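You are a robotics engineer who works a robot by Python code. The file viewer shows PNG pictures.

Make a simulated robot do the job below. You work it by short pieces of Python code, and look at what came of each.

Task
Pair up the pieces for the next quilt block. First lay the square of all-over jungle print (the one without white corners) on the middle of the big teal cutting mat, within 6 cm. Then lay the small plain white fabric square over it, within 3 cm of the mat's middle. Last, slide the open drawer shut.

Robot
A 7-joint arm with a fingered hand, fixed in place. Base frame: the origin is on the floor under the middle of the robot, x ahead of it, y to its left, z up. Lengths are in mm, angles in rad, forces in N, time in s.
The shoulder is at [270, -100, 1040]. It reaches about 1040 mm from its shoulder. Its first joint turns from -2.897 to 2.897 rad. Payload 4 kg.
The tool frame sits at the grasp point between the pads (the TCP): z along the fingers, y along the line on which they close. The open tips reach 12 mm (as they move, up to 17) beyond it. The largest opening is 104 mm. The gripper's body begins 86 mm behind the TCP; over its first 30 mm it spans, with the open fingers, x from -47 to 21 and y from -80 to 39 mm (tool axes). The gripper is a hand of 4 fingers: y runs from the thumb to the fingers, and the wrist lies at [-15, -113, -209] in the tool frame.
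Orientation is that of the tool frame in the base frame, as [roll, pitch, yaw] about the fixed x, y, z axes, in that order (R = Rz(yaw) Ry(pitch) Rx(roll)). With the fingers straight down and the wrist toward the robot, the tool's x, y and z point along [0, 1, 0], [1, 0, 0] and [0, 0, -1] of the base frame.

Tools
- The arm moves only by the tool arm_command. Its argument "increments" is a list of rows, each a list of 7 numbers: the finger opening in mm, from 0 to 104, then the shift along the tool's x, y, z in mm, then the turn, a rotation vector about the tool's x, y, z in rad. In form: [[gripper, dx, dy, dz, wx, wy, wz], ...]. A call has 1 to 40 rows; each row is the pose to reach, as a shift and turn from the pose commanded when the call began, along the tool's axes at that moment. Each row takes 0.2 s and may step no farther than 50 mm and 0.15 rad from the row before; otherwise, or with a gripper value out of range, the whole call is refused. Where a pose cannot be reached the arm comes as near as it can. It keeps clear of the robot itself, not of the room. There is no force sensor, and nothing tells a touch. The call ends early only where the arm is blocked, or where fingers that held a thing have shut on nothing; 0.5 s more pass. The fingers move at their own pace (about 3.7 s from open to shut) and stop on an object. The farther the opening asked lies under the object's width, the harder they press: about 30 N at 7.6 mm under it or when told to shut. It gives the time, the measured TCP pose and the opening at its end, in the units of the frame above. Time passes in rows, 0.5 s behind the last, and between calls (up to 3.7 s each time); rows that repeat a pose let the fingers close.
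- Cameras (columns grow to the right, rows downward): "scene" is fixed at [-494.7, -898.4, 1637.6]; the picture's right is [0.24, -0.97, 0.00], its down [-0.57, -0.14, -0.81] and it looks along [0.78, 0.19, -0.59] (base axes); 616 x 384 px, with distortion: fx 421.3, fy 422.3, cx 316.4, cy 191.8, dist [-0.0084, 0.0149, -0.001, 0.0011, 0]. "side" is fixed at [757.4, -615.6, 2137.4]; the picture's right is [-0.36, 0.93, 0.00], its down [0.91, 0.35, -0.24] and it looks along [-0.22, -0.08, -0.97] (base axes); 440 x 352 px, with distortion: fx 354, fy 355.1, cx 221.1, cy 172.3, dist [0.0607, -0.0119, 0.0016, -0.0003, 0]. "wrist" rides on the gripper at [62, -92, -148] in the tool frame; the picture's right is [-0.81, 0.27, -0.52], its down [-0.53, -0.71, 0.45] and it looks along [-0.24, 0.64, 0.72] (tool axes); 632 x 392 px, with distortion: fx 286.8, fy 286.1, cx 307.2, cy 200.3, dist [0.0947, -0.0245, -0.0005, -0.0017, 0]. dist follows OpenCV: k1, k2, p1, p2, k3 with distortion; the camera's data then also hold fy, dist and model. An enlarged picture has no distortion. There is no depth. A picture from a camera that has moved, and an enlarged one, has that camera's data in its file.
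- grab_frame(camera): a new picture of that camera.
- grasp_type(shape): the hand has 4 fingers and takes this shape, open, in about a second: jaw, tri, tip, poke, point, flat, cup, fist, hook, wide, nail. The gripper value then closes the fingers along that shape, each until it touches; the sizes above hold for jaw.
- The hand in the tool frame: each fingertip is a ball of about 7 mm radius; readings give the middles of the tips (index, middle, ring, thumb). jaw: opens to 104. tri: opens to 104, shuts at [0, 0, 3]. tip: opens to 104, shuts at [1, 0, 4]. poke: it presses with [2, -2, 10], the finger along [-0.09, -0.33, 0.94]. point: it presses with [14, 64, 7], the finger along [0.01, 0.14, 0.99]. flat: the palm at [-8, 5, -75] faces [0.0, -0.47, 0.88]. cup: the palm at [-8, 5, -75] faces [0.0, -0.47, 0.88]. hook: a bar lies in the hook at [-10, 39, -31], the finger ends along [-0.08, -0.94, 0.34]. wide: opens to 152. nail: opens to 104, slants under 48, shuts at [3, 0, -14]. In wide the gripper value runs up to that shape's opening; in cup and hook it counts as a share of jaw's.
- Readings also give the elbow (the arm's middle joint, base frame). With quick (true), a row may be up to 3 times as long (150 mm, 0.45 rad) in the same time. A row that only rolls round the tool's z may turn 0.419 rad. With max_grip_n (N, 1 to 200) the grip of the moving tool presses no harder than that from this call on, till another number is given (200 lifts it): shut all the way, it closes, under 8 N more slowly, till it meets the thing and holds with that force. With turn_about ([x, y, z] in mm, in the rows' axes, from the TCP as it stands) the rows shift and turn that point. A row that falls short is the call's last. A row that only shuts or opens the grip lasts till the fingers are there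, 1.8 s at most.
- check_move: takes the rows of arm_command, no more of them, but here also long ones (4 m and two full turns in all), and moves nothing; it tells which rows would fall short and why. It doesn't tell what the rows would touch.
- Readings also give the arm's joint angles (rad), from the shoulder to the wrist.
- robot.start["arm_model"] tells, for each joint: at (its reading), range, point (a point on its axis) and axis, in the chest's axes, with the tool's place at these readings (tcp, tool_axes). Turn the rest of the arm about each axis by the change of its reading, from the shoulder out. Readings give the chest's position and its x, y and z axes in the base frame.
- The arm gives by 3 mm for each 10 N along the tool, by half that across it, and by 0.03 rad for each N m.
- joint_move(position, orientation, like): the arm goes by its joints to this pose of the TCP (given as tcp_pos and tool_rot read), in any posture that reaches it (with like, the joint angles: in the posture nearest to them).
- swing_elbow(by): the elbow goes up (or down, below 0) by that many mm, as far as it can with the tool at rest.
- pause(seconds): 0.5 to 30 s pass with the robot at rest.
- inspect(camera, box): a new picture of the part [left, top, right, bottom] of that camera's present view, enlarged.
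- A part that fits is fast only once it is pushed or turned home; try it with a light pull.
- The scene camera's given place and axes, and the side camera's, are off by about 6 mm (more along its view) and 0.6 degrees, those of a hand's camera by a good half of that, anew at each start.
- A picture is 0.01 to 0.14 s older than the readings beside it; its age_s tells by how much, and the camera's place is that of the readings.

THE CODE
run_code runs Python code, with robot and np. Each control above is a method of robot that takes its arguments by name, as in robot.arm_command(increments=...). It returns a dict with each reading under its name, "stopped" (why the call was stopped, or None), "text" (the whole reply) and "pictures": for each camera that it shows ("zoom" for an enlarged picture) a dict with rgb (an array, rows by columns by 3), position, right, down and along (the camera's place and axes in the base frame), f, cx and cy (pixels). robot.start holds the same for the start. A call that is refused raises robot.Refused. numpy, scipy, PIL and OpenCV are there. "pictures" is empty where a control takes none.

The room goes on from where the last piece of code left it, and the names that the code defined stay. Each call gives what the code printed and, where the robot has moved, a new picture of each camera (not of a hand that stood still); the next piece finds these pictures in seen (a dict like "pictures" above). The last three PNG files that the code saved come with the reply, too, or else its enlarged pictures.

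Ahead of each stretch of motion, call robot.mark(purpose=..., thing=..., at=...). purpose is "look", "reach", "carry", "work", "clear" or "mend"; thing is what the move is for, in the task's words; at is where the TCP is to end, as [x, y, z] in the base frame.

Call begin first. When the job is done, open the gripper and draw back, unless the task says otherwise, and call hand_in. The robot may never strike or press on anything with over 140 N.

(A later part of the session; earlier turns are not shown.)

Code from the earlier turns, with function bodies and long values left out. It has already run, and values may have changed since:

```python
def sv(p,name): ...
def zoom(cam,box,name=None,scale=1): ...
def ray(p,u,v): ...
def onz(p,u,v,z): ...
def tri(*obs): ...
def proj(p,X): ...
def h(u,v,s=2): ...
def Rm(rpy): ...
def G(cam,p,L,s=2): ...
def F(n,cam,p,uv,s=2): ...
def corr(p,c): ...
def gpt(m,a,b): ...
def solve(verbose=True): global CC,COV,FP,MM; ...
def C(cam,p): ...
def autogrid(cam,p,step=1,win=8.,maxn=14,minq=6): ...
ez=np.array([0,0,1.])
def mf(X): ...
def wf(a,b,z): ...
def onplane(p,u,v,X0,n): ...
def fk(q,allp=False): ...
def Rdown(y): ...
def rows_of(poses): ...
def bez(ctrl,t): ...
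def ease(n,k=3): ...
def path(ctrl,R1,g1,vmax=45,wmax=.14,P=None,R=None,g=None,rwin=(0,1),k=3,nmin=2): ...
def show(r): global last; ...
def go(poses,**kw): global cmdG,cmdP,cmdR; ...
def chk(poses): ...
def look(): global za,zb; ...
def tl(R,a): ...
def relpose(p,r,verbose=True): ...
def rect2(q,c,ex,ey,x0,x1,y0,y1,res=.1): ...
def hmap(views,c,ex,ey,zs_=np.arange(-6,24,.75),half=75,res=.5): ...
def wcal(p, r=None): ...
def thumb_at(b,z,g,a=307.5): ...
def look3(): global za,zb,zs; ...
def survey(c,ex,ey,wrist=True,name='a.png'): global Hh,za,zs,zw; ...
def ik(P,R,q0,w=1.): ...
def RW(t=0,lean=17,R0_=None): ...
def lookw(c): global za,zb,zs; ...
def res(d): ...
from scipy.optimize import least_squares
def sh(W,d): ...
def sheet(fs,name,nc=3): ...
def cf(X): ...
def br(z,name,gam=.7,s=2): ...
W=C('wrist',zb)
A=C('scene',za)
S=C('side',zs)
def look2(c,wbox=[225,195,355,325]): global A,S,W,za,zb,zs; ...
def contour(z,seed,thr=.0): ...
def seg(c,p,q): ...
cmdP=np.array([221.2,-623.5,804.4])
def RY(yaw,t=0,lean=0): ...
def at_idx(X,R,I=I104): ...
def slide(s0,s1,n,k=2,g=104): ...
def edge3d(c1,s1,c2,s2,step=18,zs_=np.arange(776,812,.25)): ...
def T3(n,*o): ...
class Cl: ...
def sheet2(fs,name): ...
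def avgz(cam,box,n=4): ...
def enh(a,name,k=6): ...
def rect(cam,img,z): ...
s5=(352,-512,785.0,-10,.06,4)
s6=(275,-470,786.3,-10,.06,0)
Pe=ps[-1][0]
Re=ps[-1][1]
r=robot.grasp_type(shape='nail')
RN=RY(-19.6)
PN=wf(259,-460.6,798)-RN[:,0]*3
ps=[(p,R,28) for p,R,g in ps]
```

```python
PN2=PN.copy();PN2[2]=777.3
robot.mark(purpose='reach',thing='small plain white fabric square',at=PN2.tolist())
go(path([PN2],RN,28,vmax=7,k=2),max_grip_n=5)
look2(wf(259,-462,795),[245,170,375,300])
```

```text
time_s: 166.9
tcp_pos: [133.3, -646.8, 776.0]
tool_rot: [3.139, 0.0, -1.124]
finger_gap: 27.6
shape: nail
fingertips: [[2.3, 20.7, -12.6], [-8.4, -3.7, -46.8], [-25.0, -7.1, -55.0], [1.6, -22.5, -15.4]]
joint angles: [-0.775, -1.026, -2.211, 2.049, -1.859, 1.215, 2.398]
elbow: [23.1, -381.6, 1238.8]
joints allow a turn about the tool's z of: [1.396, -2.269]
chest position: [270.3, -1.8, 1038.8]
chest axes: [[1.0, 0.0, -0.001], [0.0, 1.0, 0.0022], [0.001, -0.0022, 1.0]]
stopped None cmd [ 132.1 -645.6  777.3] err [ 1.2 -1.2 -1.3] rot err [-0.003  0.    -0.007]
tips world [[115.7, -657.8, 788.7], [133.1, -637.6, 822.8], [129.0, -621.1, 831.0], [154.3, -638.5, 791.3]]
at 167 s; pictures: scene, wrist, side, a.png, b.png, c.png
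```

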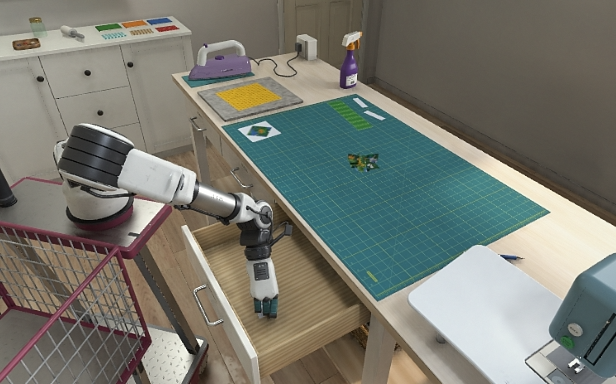

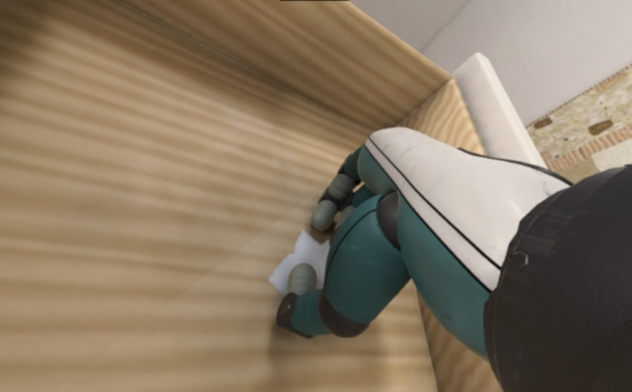

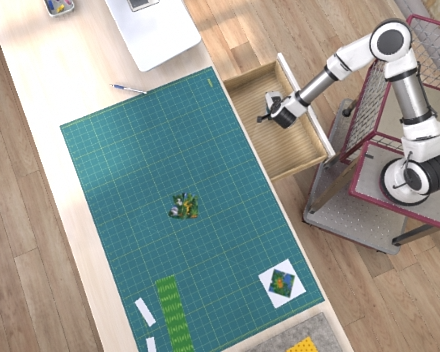

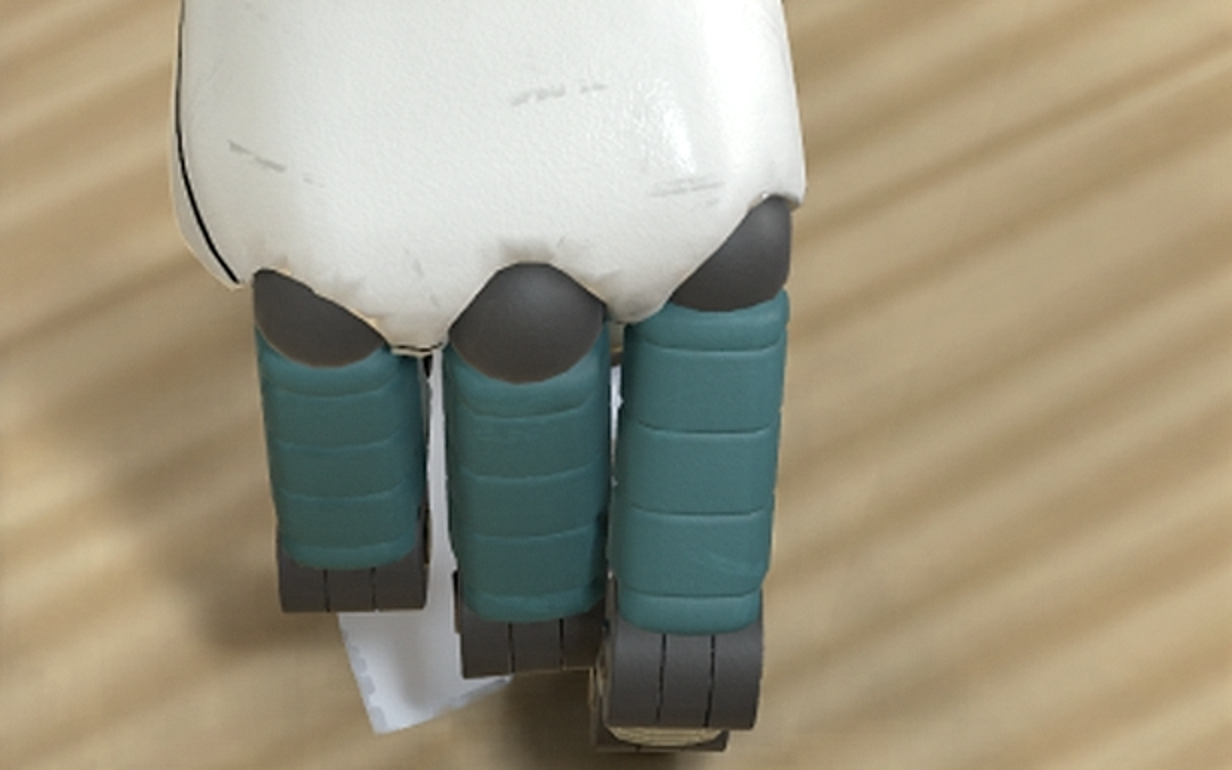

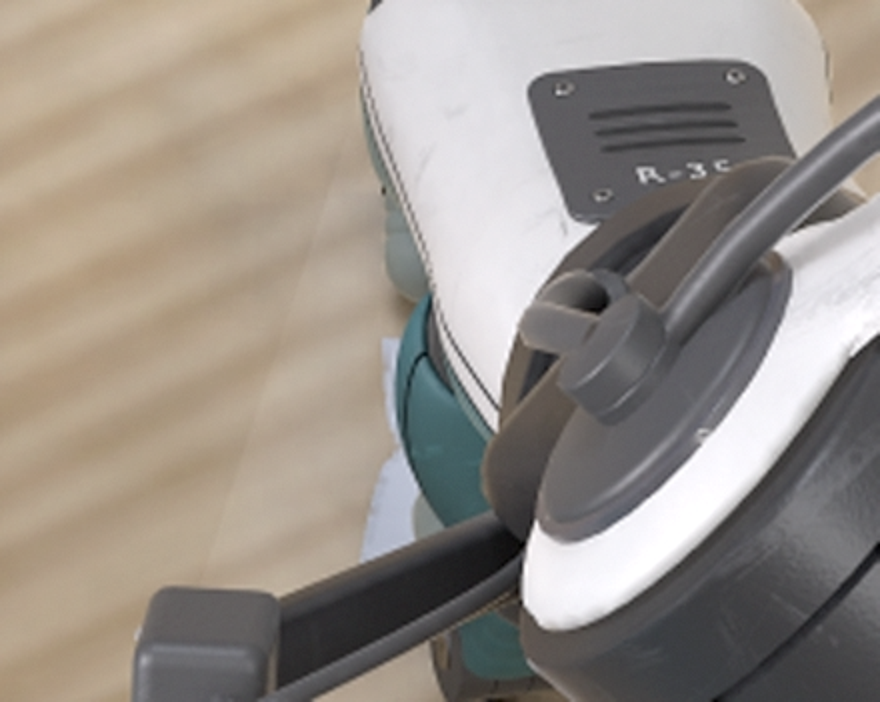

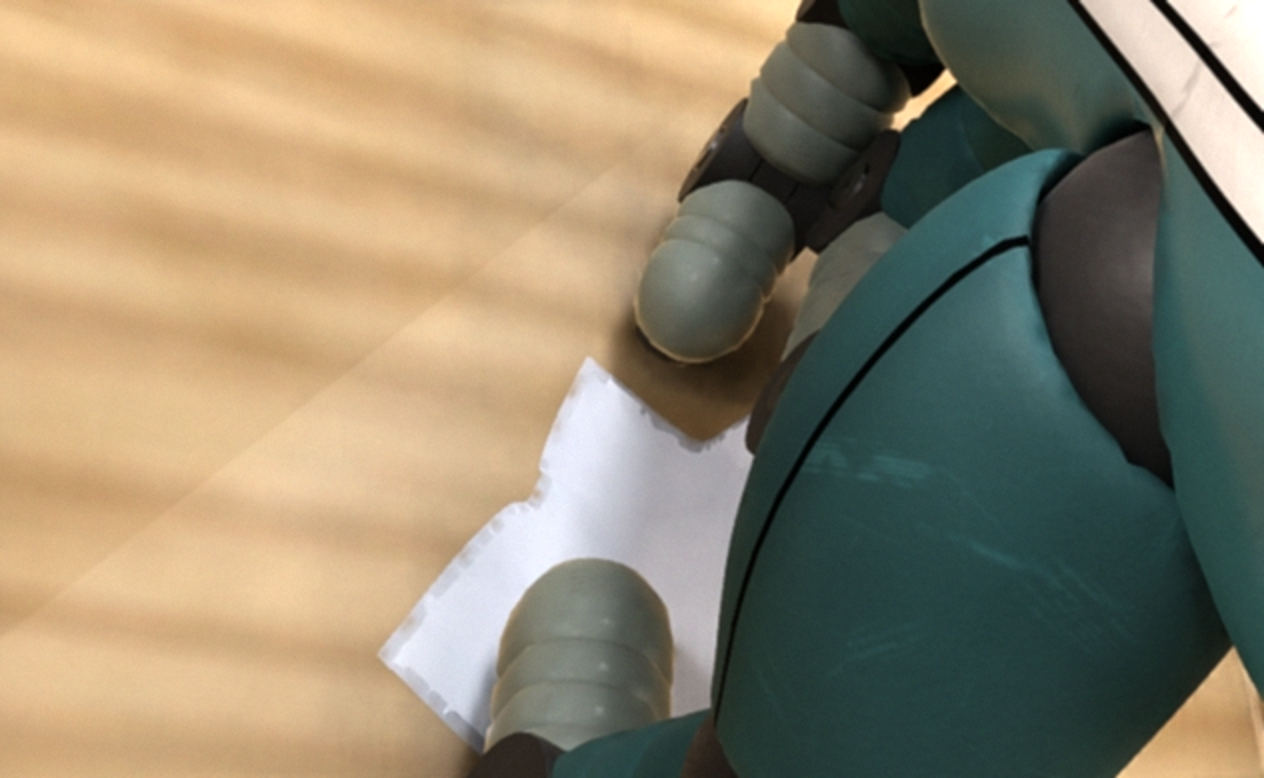

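```python
K=np.array([wf(271.6,-457.9,782.1),wf(237,-436.9,782.1)]);px=np.array([h(588,356),h(376,656)])
r=least_squares(lambda d:(proj(sh(W,d),K)-px).ravel(),np.zeros(3));print('shift',r.x,r.fun.round(2))
Wb=sh(W,r.x);P=np.array(last['tcp_pos'])+r.x;R=Rm(last['tool_rot'])
for n,uv,rad in (('index',(699,301),7),('thumb',(587,641),8)):
    o,d=ray(Wb,*h(*uv));t=np.array(last['fingertips'][0 if n=='index' else 3]);X=P+R@t;Xp=o+d*((X-o)@d);print(n,X.round(1),Xp.round(1),(R.T@(Xp-P)).round(1))
z,a=avgz('wrist',[300,205,345,245],2);enh(a,'c.png',1)
print((R.T@(K[0]-P)).round(1))
```

```text
shift [-4.864  0.296 -7.808] [-0.84 -0.58  0.71  0.49]
index [ 110.8 -657.5  780.8] [ 109.2 -656.2  782.3] [  0.4  21.5 -14.1]
thumb [ 149.5 -638.2  783.5] [ 148.7 -638.2  784.1] [  1.3 -21.8 -15.9]
[ 10.5   7.4 -13.9]
at 167 s; pictures: c.png
```

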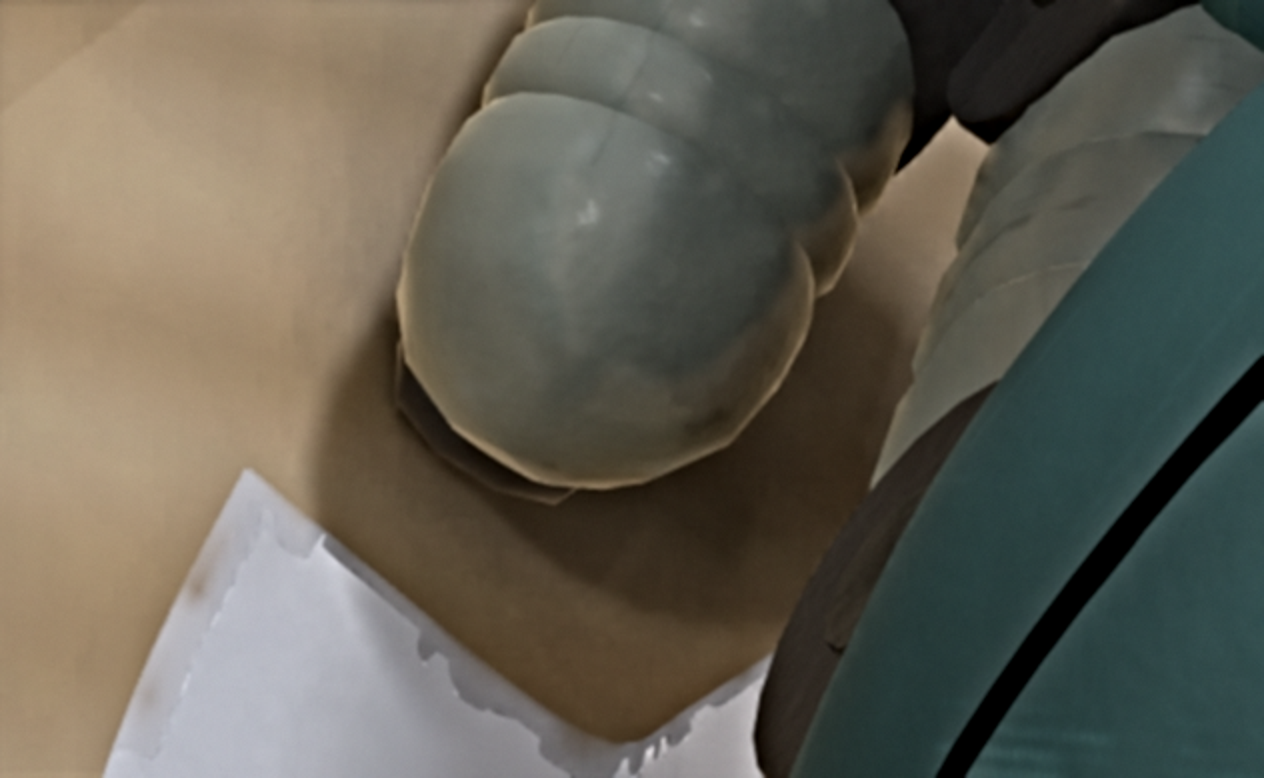

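```python
PN3=PN2-ez*2
go([(PN3,RN,28),(PN3,RN,0)],max_grip_n=5)
look2(wf(259,-462,795),[265,195,345,295])
```

```text
time_s: 170.0
tcp_pos: [131.6, -644.2, 775.8]
tool_rot: [3.139, 0.0, -1.122]
finger_gap: 0.0
shape: nail
fingertips: [[3.6, 3.3, -14.6], [-9.3, -2.8, -52.3], [-24.8, -7.2, -60.3], [1.5, -6.4, -14.9]]
joint angles: [-0.773, -1.026, -2.213, 2.051, -1.862, 1.215, 2.402]
elbow: [23.1, -381.6, 1238.8]
joints allow a turn about the tool's z of: [1.396, -2.269]
chest position: [270.3, -1.7, 1038.8]
chest axes: [[1.0, 0.0, -0.0009], [0.0, 1.0, 0.0021], [0.0009, -0.0021, 1.0]]
stopped None cmd [ 132.1 -645.6  775.3] err [-0.5  1.4  0.5] rot err [-0.003  0.    -0.009]
tips world [[130.2, -648.9, 790.4], [130.2, -634.5, 828.1], [127.5, -618.7, 836.1], [138.1, -642.8, 790.7]]
at 170 s; pictures: scene, wrist, side, a.png, b.png, c.png
```

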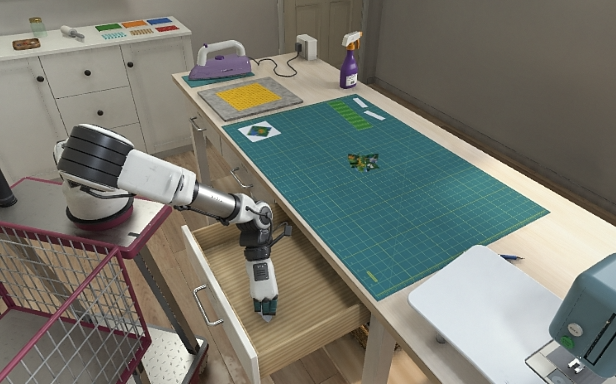

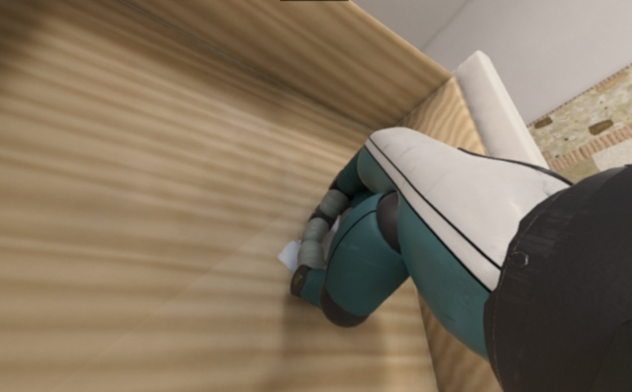

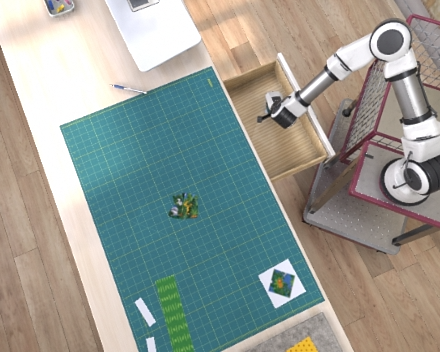

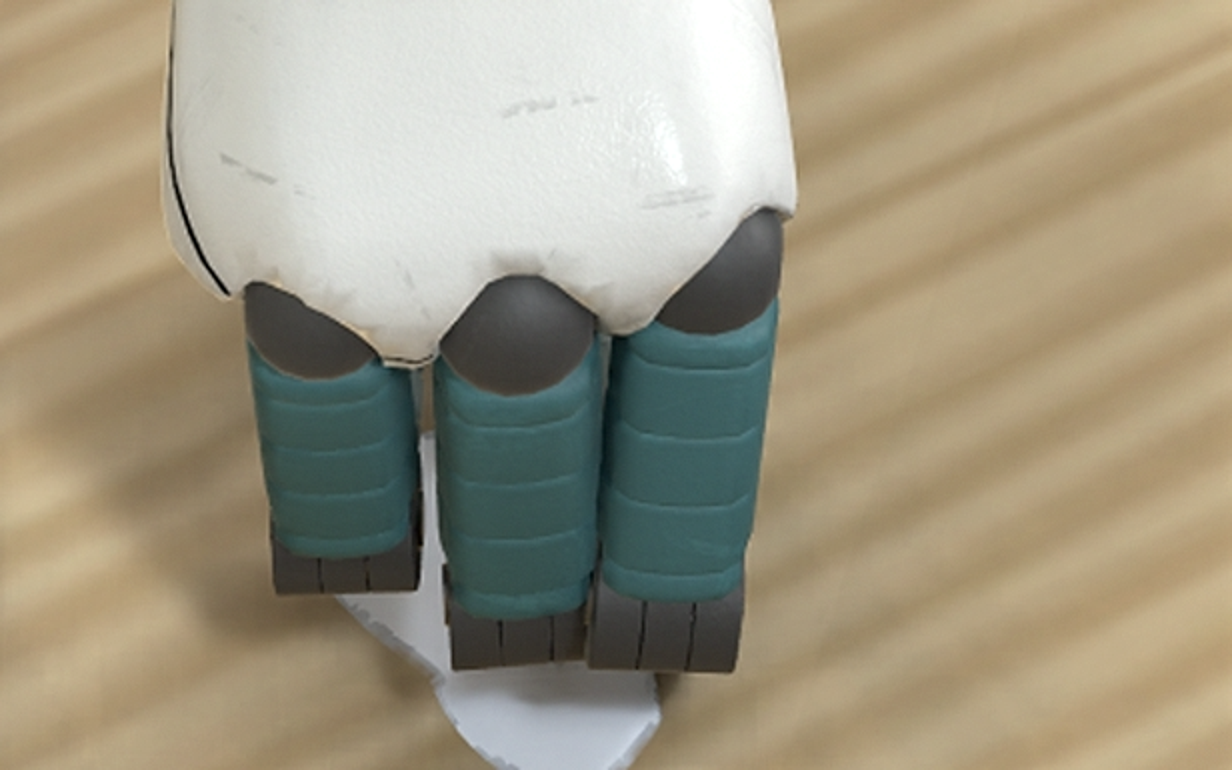

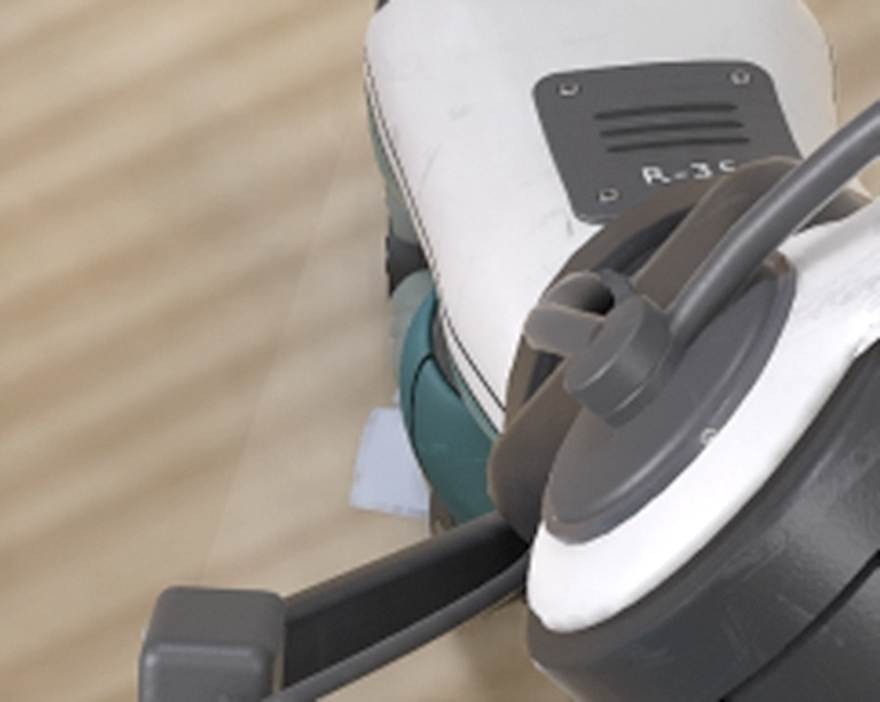

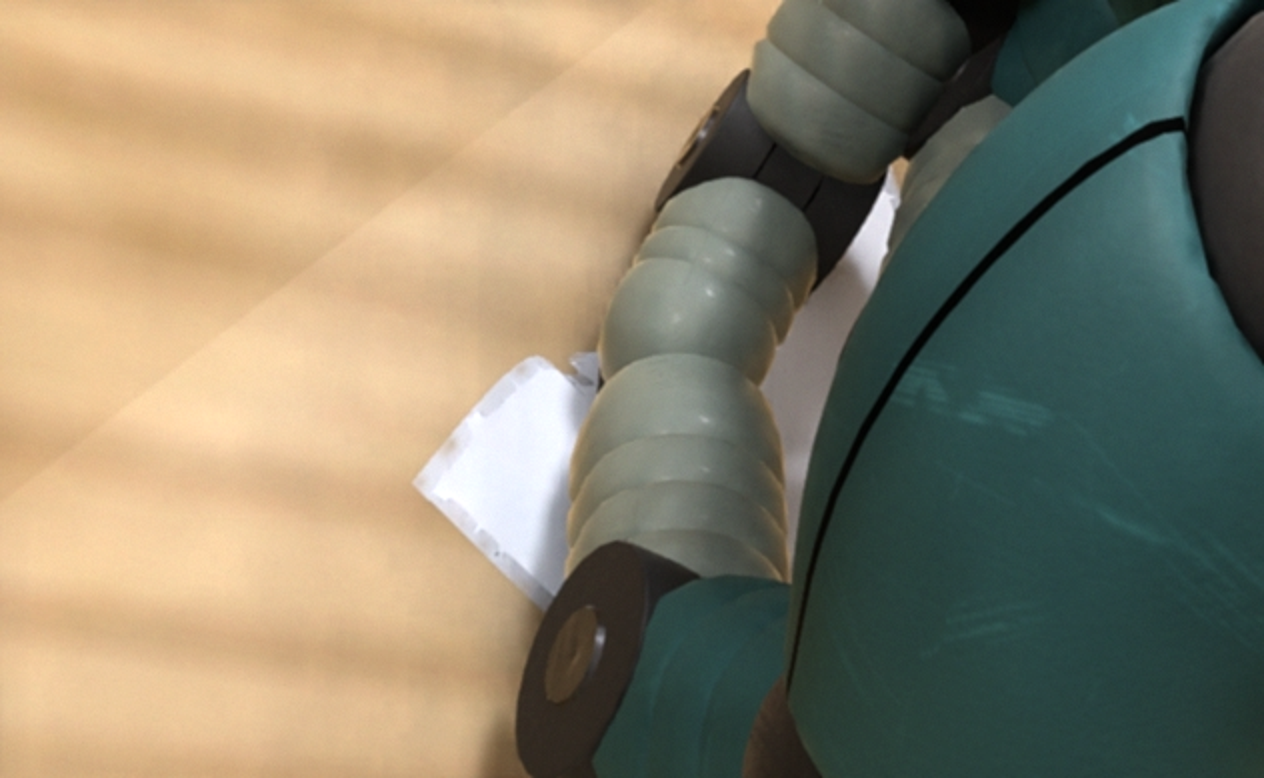

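```python
q=PN3+ez*22
robot.mark(purpose='carry',thing='small plain white fabric square',at=q.tolist())
go([(PN3+ez*z,RN,0) for z in (2,6,12,18,22)])
look2(wf(265,-468,795),[250,190,360,310])
```

```text
time_s: 171.5
tcp_pos: [131.4, -647.4, 798.5]
tool_rot: [3.139, -0.001, -1.124]
finger_gap: 0.0
shape: nail
fingertips: [[5.0, 4.8, -14.4], [-8.3, -4.5, -54.0], [-25.3, -6.1, -62.2], [1.5, -6.4, -14.9]]
joint angles: [-0.756, -0.988, -2.182, 2.054, -1.819, 1.215, 2.365]
elbow: [26.9, -374.3, 1254.7]
joints allow a turn about the tool's z of: [1.396, -2.443]
chest position: [270.3, -1.8, 1038.8]
chest axes: [[1.0, 0.0, -0.001], [0.0, 1.0, 0.0022], [0.001, -0.0022, 1.0]]
stopped None cmd [ 132.1 -645.6  797.3] err [-0.7 -1.8  1.2] rot err [-0.003  0.001 -0.007]
tips world [[129.3, -654.0, 812.9], [132.0, -637.9, 852.5], [126.1, -621.8, 860.7], [137.8, -646.0, 813.4]]
at 171 s; pictures: scene, wrist, side, a.png, b.png, c.png
```

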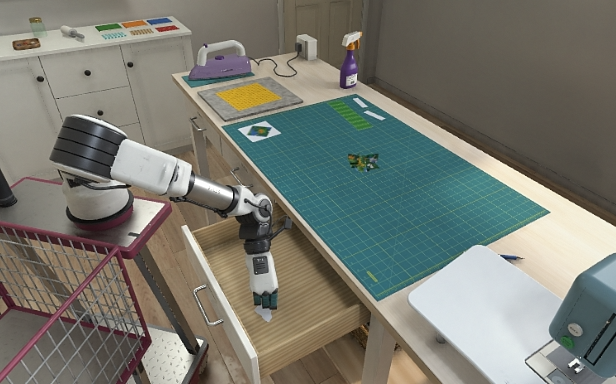

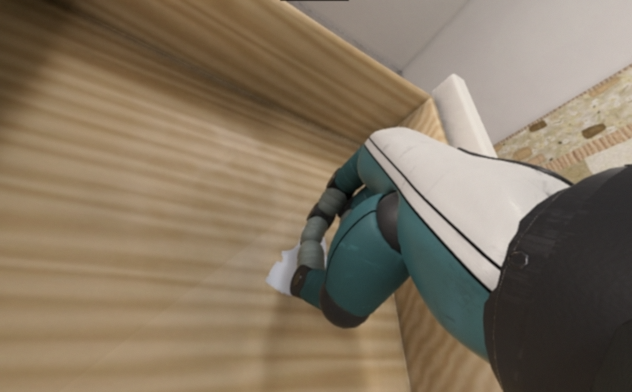

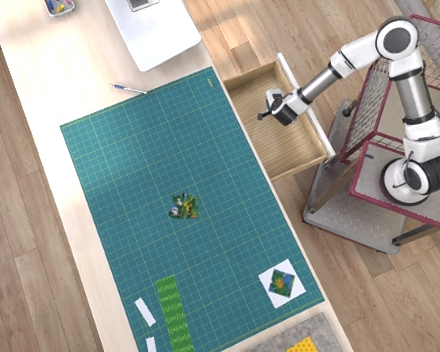

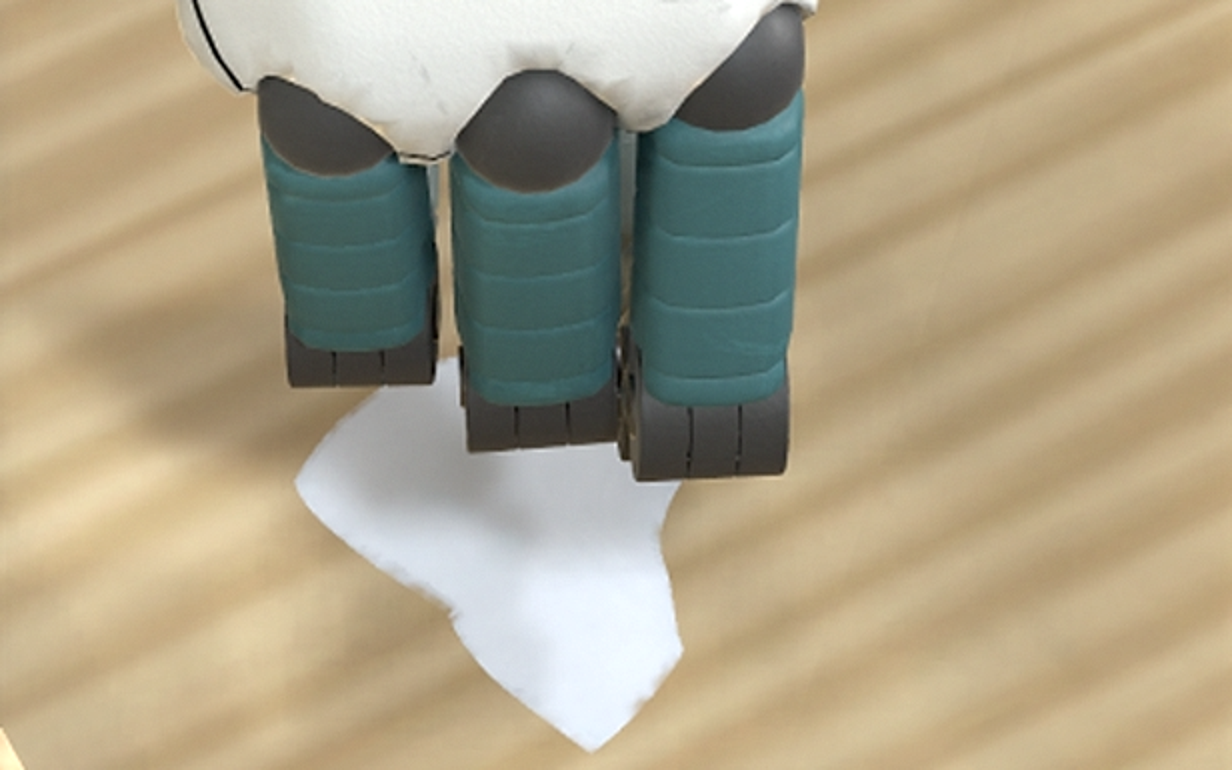

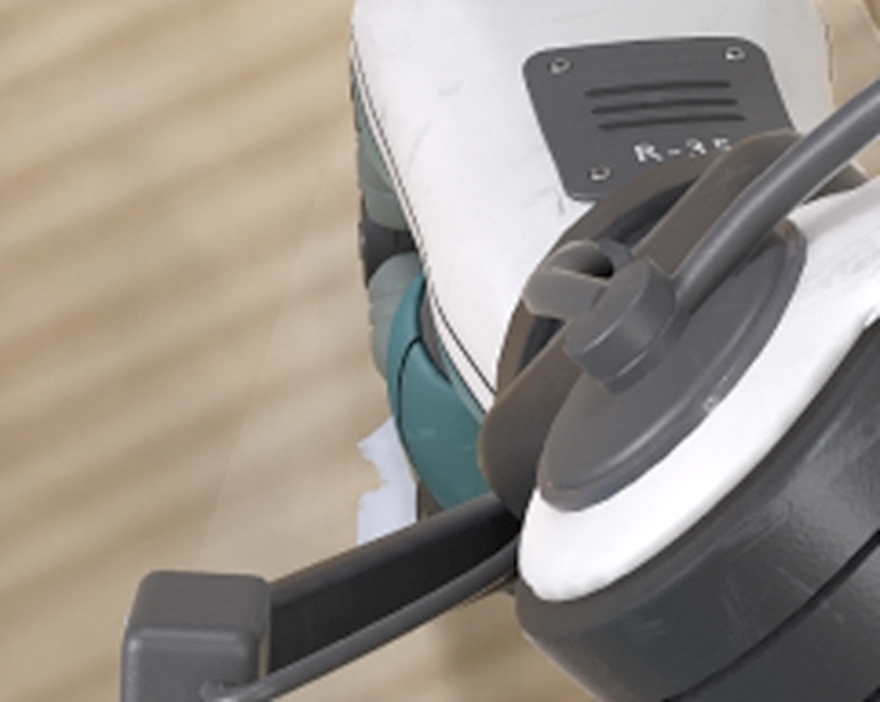

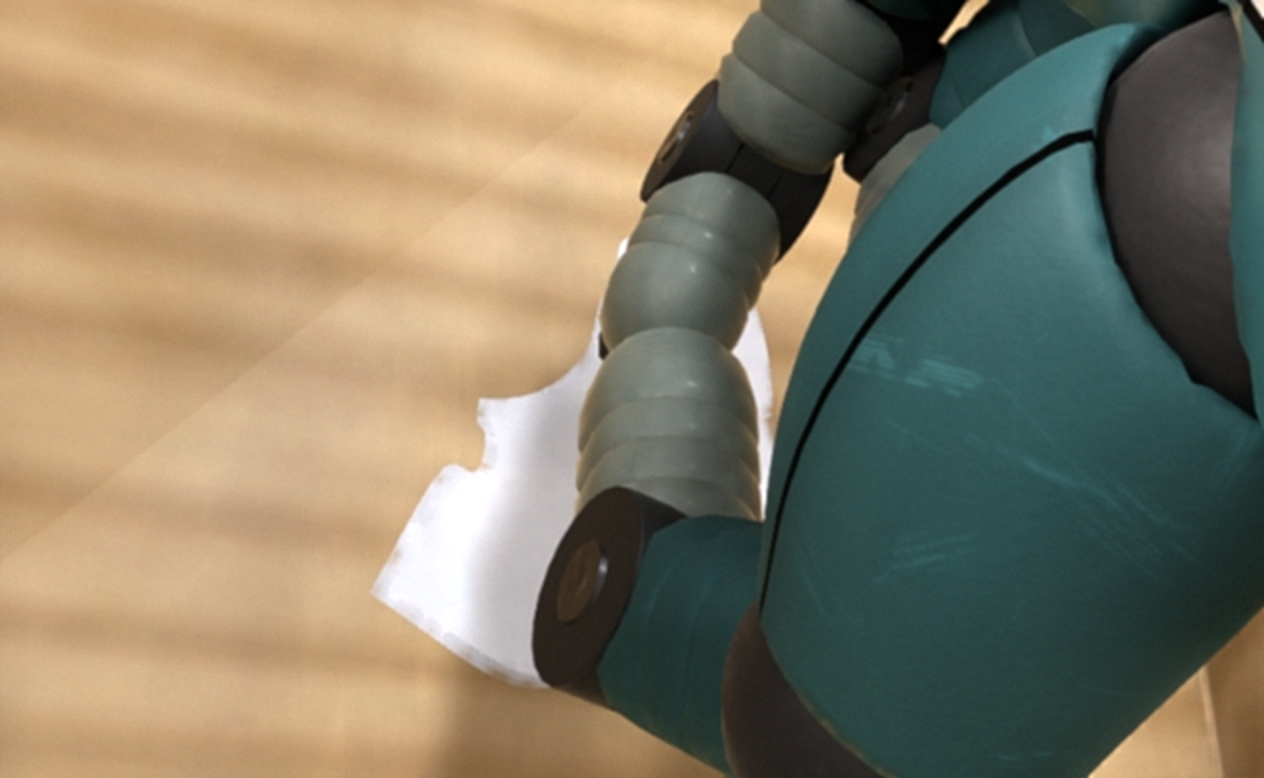

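```python
for n,uv in (('c_far',(594,753)),('lobe',(683,650)),('c_bot',(295,483)),('notchF',(455,614)),('side',(500,682))): print(n,mf(onz(A,*h(*uv),782.1)))
cfar=onz(A,*h(594,753),782.1)
NT=np.array([2.5,21.5,-4.6]);RS=RY(-16,.2);dS=-RY(-16)[:,1]
Xs=cfar-dS*5;Xs[2]=779.8
PS=Xs-RS@NT
robot.mark(purpose='mend',thing='small plain white fabric square',at=PS.tolist())
ps=path([PS+ez*20,PS+ez*12,PS],RS,36,vmax=4.5,rwin=(0,.7),k=2);ps=[(p,R,36) for p,R,g in ps]
print(len(ps),[round(float((p+R@NT)[2]),1) for p,R,g in ps],mf(PS+RS@np.array([-47,39,-86])),mf(PS+RS@np.array([-39,40,-35])))
go(ps,max_grip_n=20)
look2(cfar+dS*10+ez*5,[275,175,365,285])
```

```text
c_far [ 295.5 -487.4  782.1]
lobe [ 288.3 -473.   782.1]
c_bot [ 245.8 -500.4  782.1]
notchF [ 271.1 -492.6  782.1]
side [ 281.8 -492.2  782.1]
11 [801.8, 801.4, 800.8, 800.0, 798.7, 796.8, 793.7, 789.6, 785.2, 781.6, 779.8] [ 318.7 -545.6  856.1] [ 312.1 -535.3  805.9]
time_s: 174.2
tcp_pos: [101.7, -645.9, 781.0]
tool_rot: [-2.944, -0.003, -1.066]
finger_gap: 36.8
shape: nail
fingertips: [[1.8, 25.3, -13.4], [-7.4, -4.2, -47.0], [-25.2, -6.3, -56.2], [2.1, -25.7, -15.5]]
joint angles: [-0.62, -1.04, -2.149, 1.972, -1.712, 1.049, 2.089]
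elbow: [-16.4, -344.6, 1236.4]
joints allow a turn about the tool's z of: [1.92, -1.047]
chest position: [270.2, -1.7, 1038.8]
chest axes: [[1.0, 0.0, -0.0009], [0.0, 1.0, 0.0021], [0.0009, -0.0021, 1.0]]
stopped None cmd [ 102.3 -644.7  779.6] err [-0.6 -1.2  1.4] rot err [-0.002  0.003 -0.002]
tips world [[78.5, -660.7, 789.2], [93.6, -641.8, 827.9], [85.2, -626.0, 837.3], [122.1, -637.0, 801.2]]
at 174 s; pictures: scene, wrist, side, a.png, b.png, c.png
```

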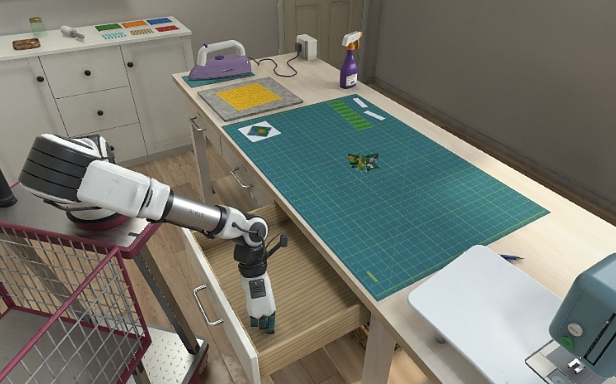

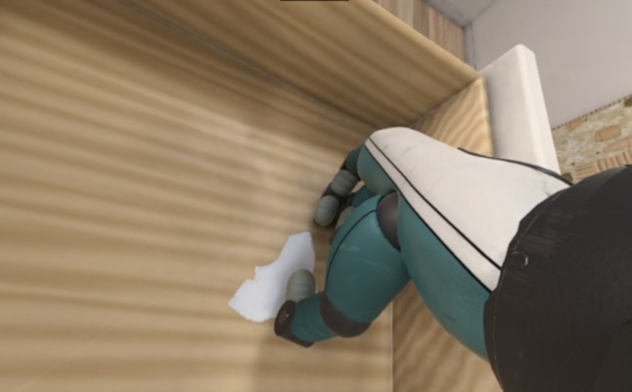

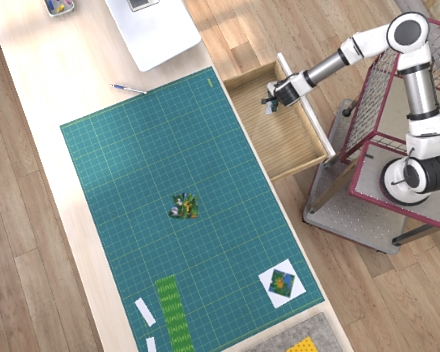

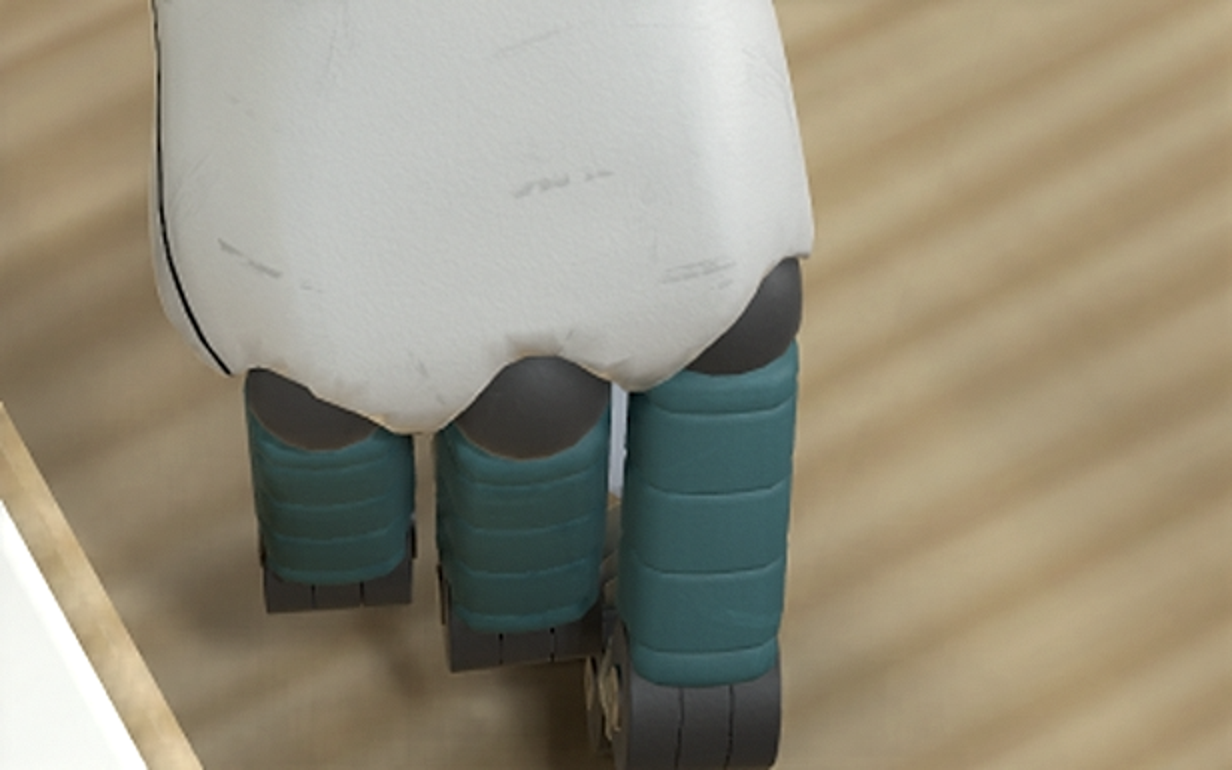

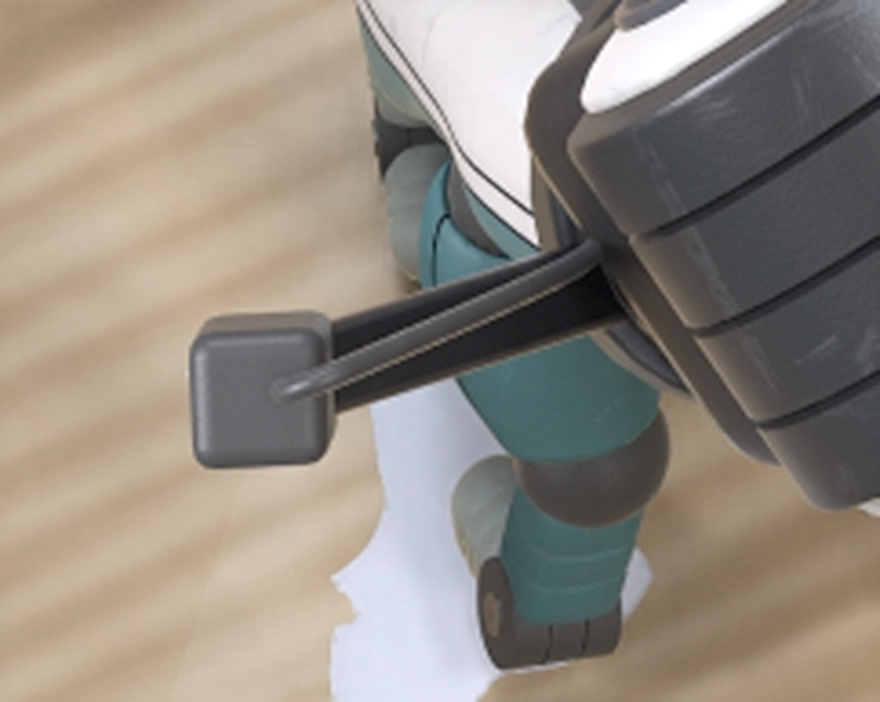

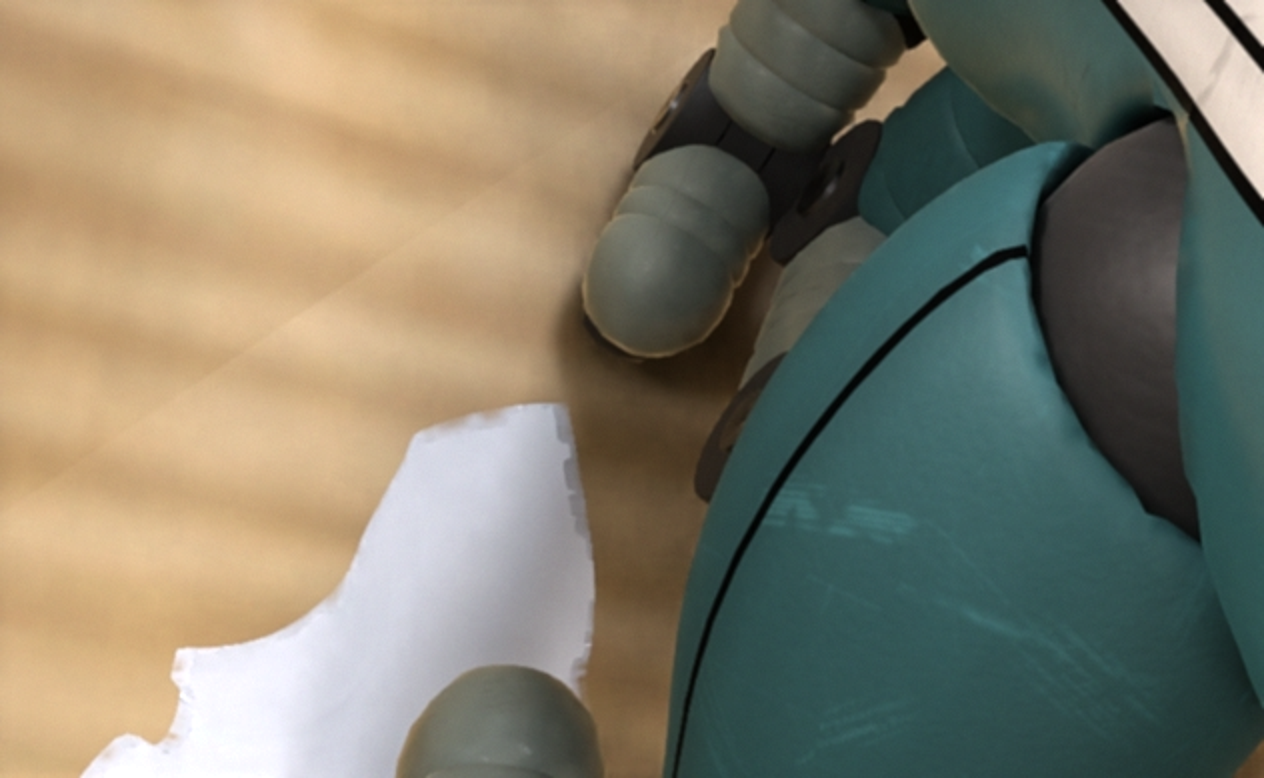

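```python
P1=PS-ez*.8+dS*13
robot.mark(purpose='work',thing='small plain white fabric square',at=P1.tolist())
go(path([P1],RS,36,vmax=4,P=PS-ez*.8,k=1))
look2(cfar+dS*10+ez*5,[275,175,365,285])
```

```text
time_s: 175.3
tcp_pos: [113.0, -639.9, 780.0]
tool_rot: [-2.948, -0.006, -1.065]
finger_gap: 36.0
shape: nail
fingertips: [[1.8, 25.3, -13.4], [-7.4, -4.2, -47.0], [-25.2, -6.3, -56.2], [2.1, -25.7, -15.5]]
joint angles: [-0.628, -1.033, -2.143, 2.004, -1.723, 1.059, 2.129]
elbow: [-15.0, -347.4, 1236.8]
joints allow a turn about the tool's z of: [1.745, -1.047]
chest position: [270.2, -1.6, 1038.8]
chest axes: [[1.0, 0.0, -0.0009], [0.0, 1.0, 0.002], [0.0009, -0.002, 1.0]]
stopped None cmd [ 113.7 -638.4  778.8] err [-0.7 -1.5  1.2] rot err [-0.006  0.005 -0.004]
tips world [[89.9, -654.7, 788.3], [105.0, -635.6, 826.9], [96.6, -619.8, 836.2], [133.4, -630.9, 800.2]]
at 175 s; pictures: scene, wrist, side, a.png, b.png, c.png
```

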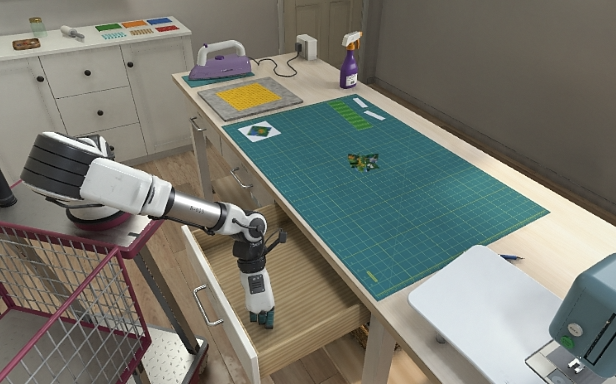

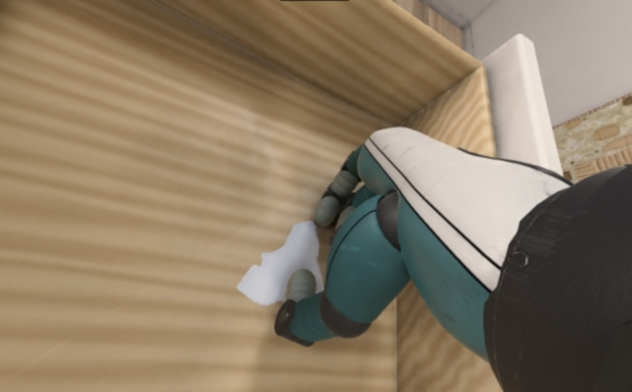

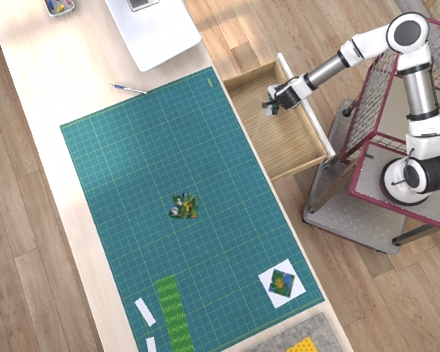

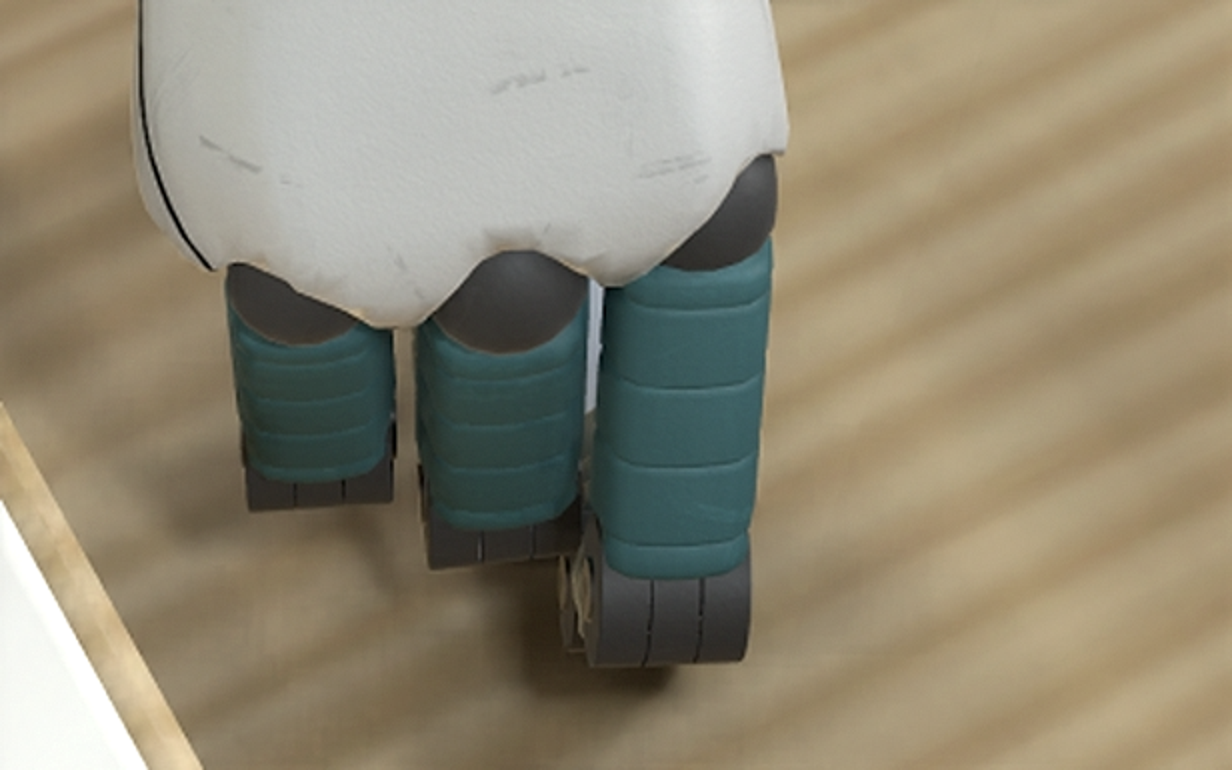

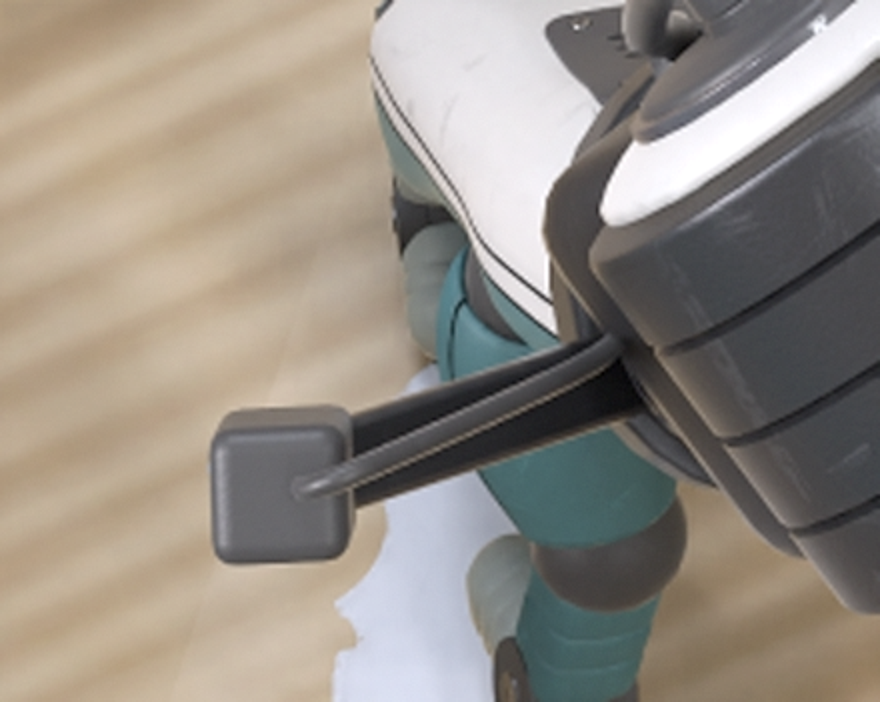

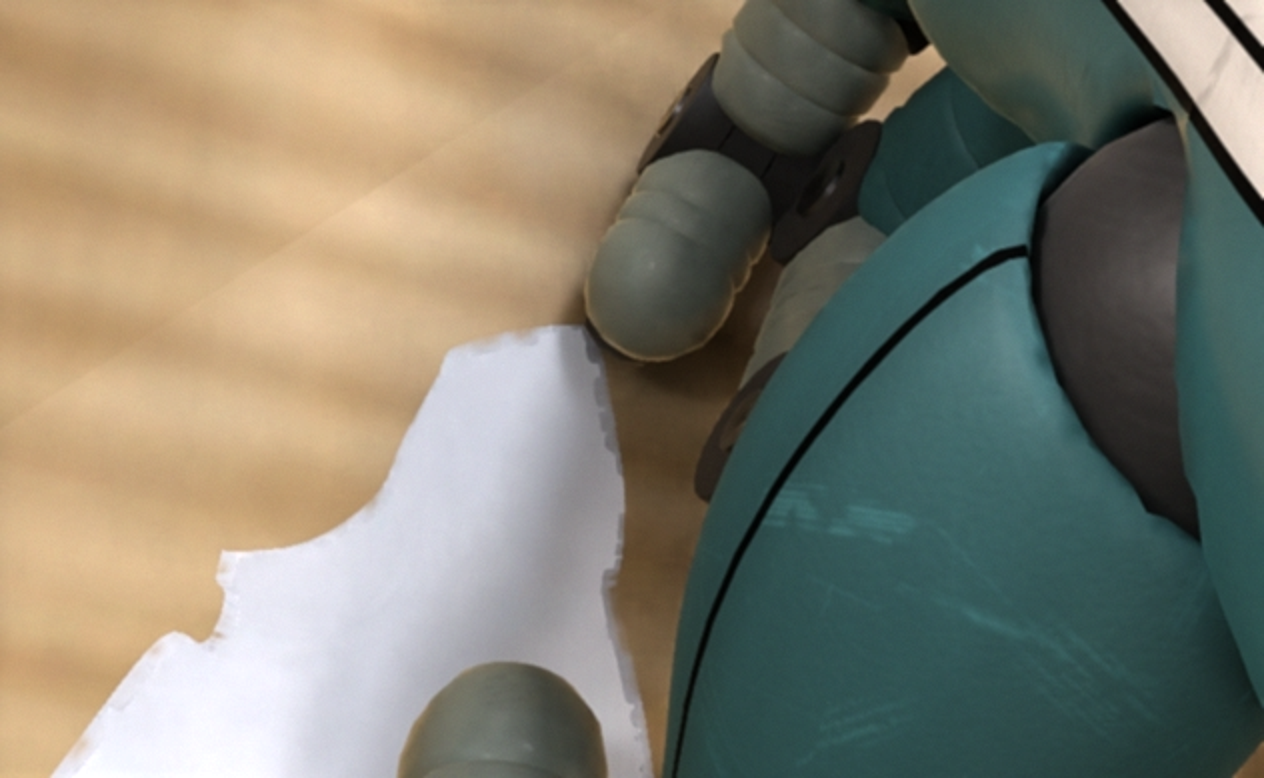

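```python
z,a=avgz('wrist',[297,205,342,245],2);enh(a,'c.png',1)
Wz=C('wrist',z);P=np.array(last['tcp_pos']);R=Rm(last['tool_rot'])
print((R.T@(onz(W,*h(586,325),782.1)-P)).round(1),(R.T@(onz(W,*h(614,352),782.1)-P)).round(1))
```

```text
[ 3.1 22.7 -6.6] [-0.6 21.8 -6.4]
at 175 s; pictures: c.png
```

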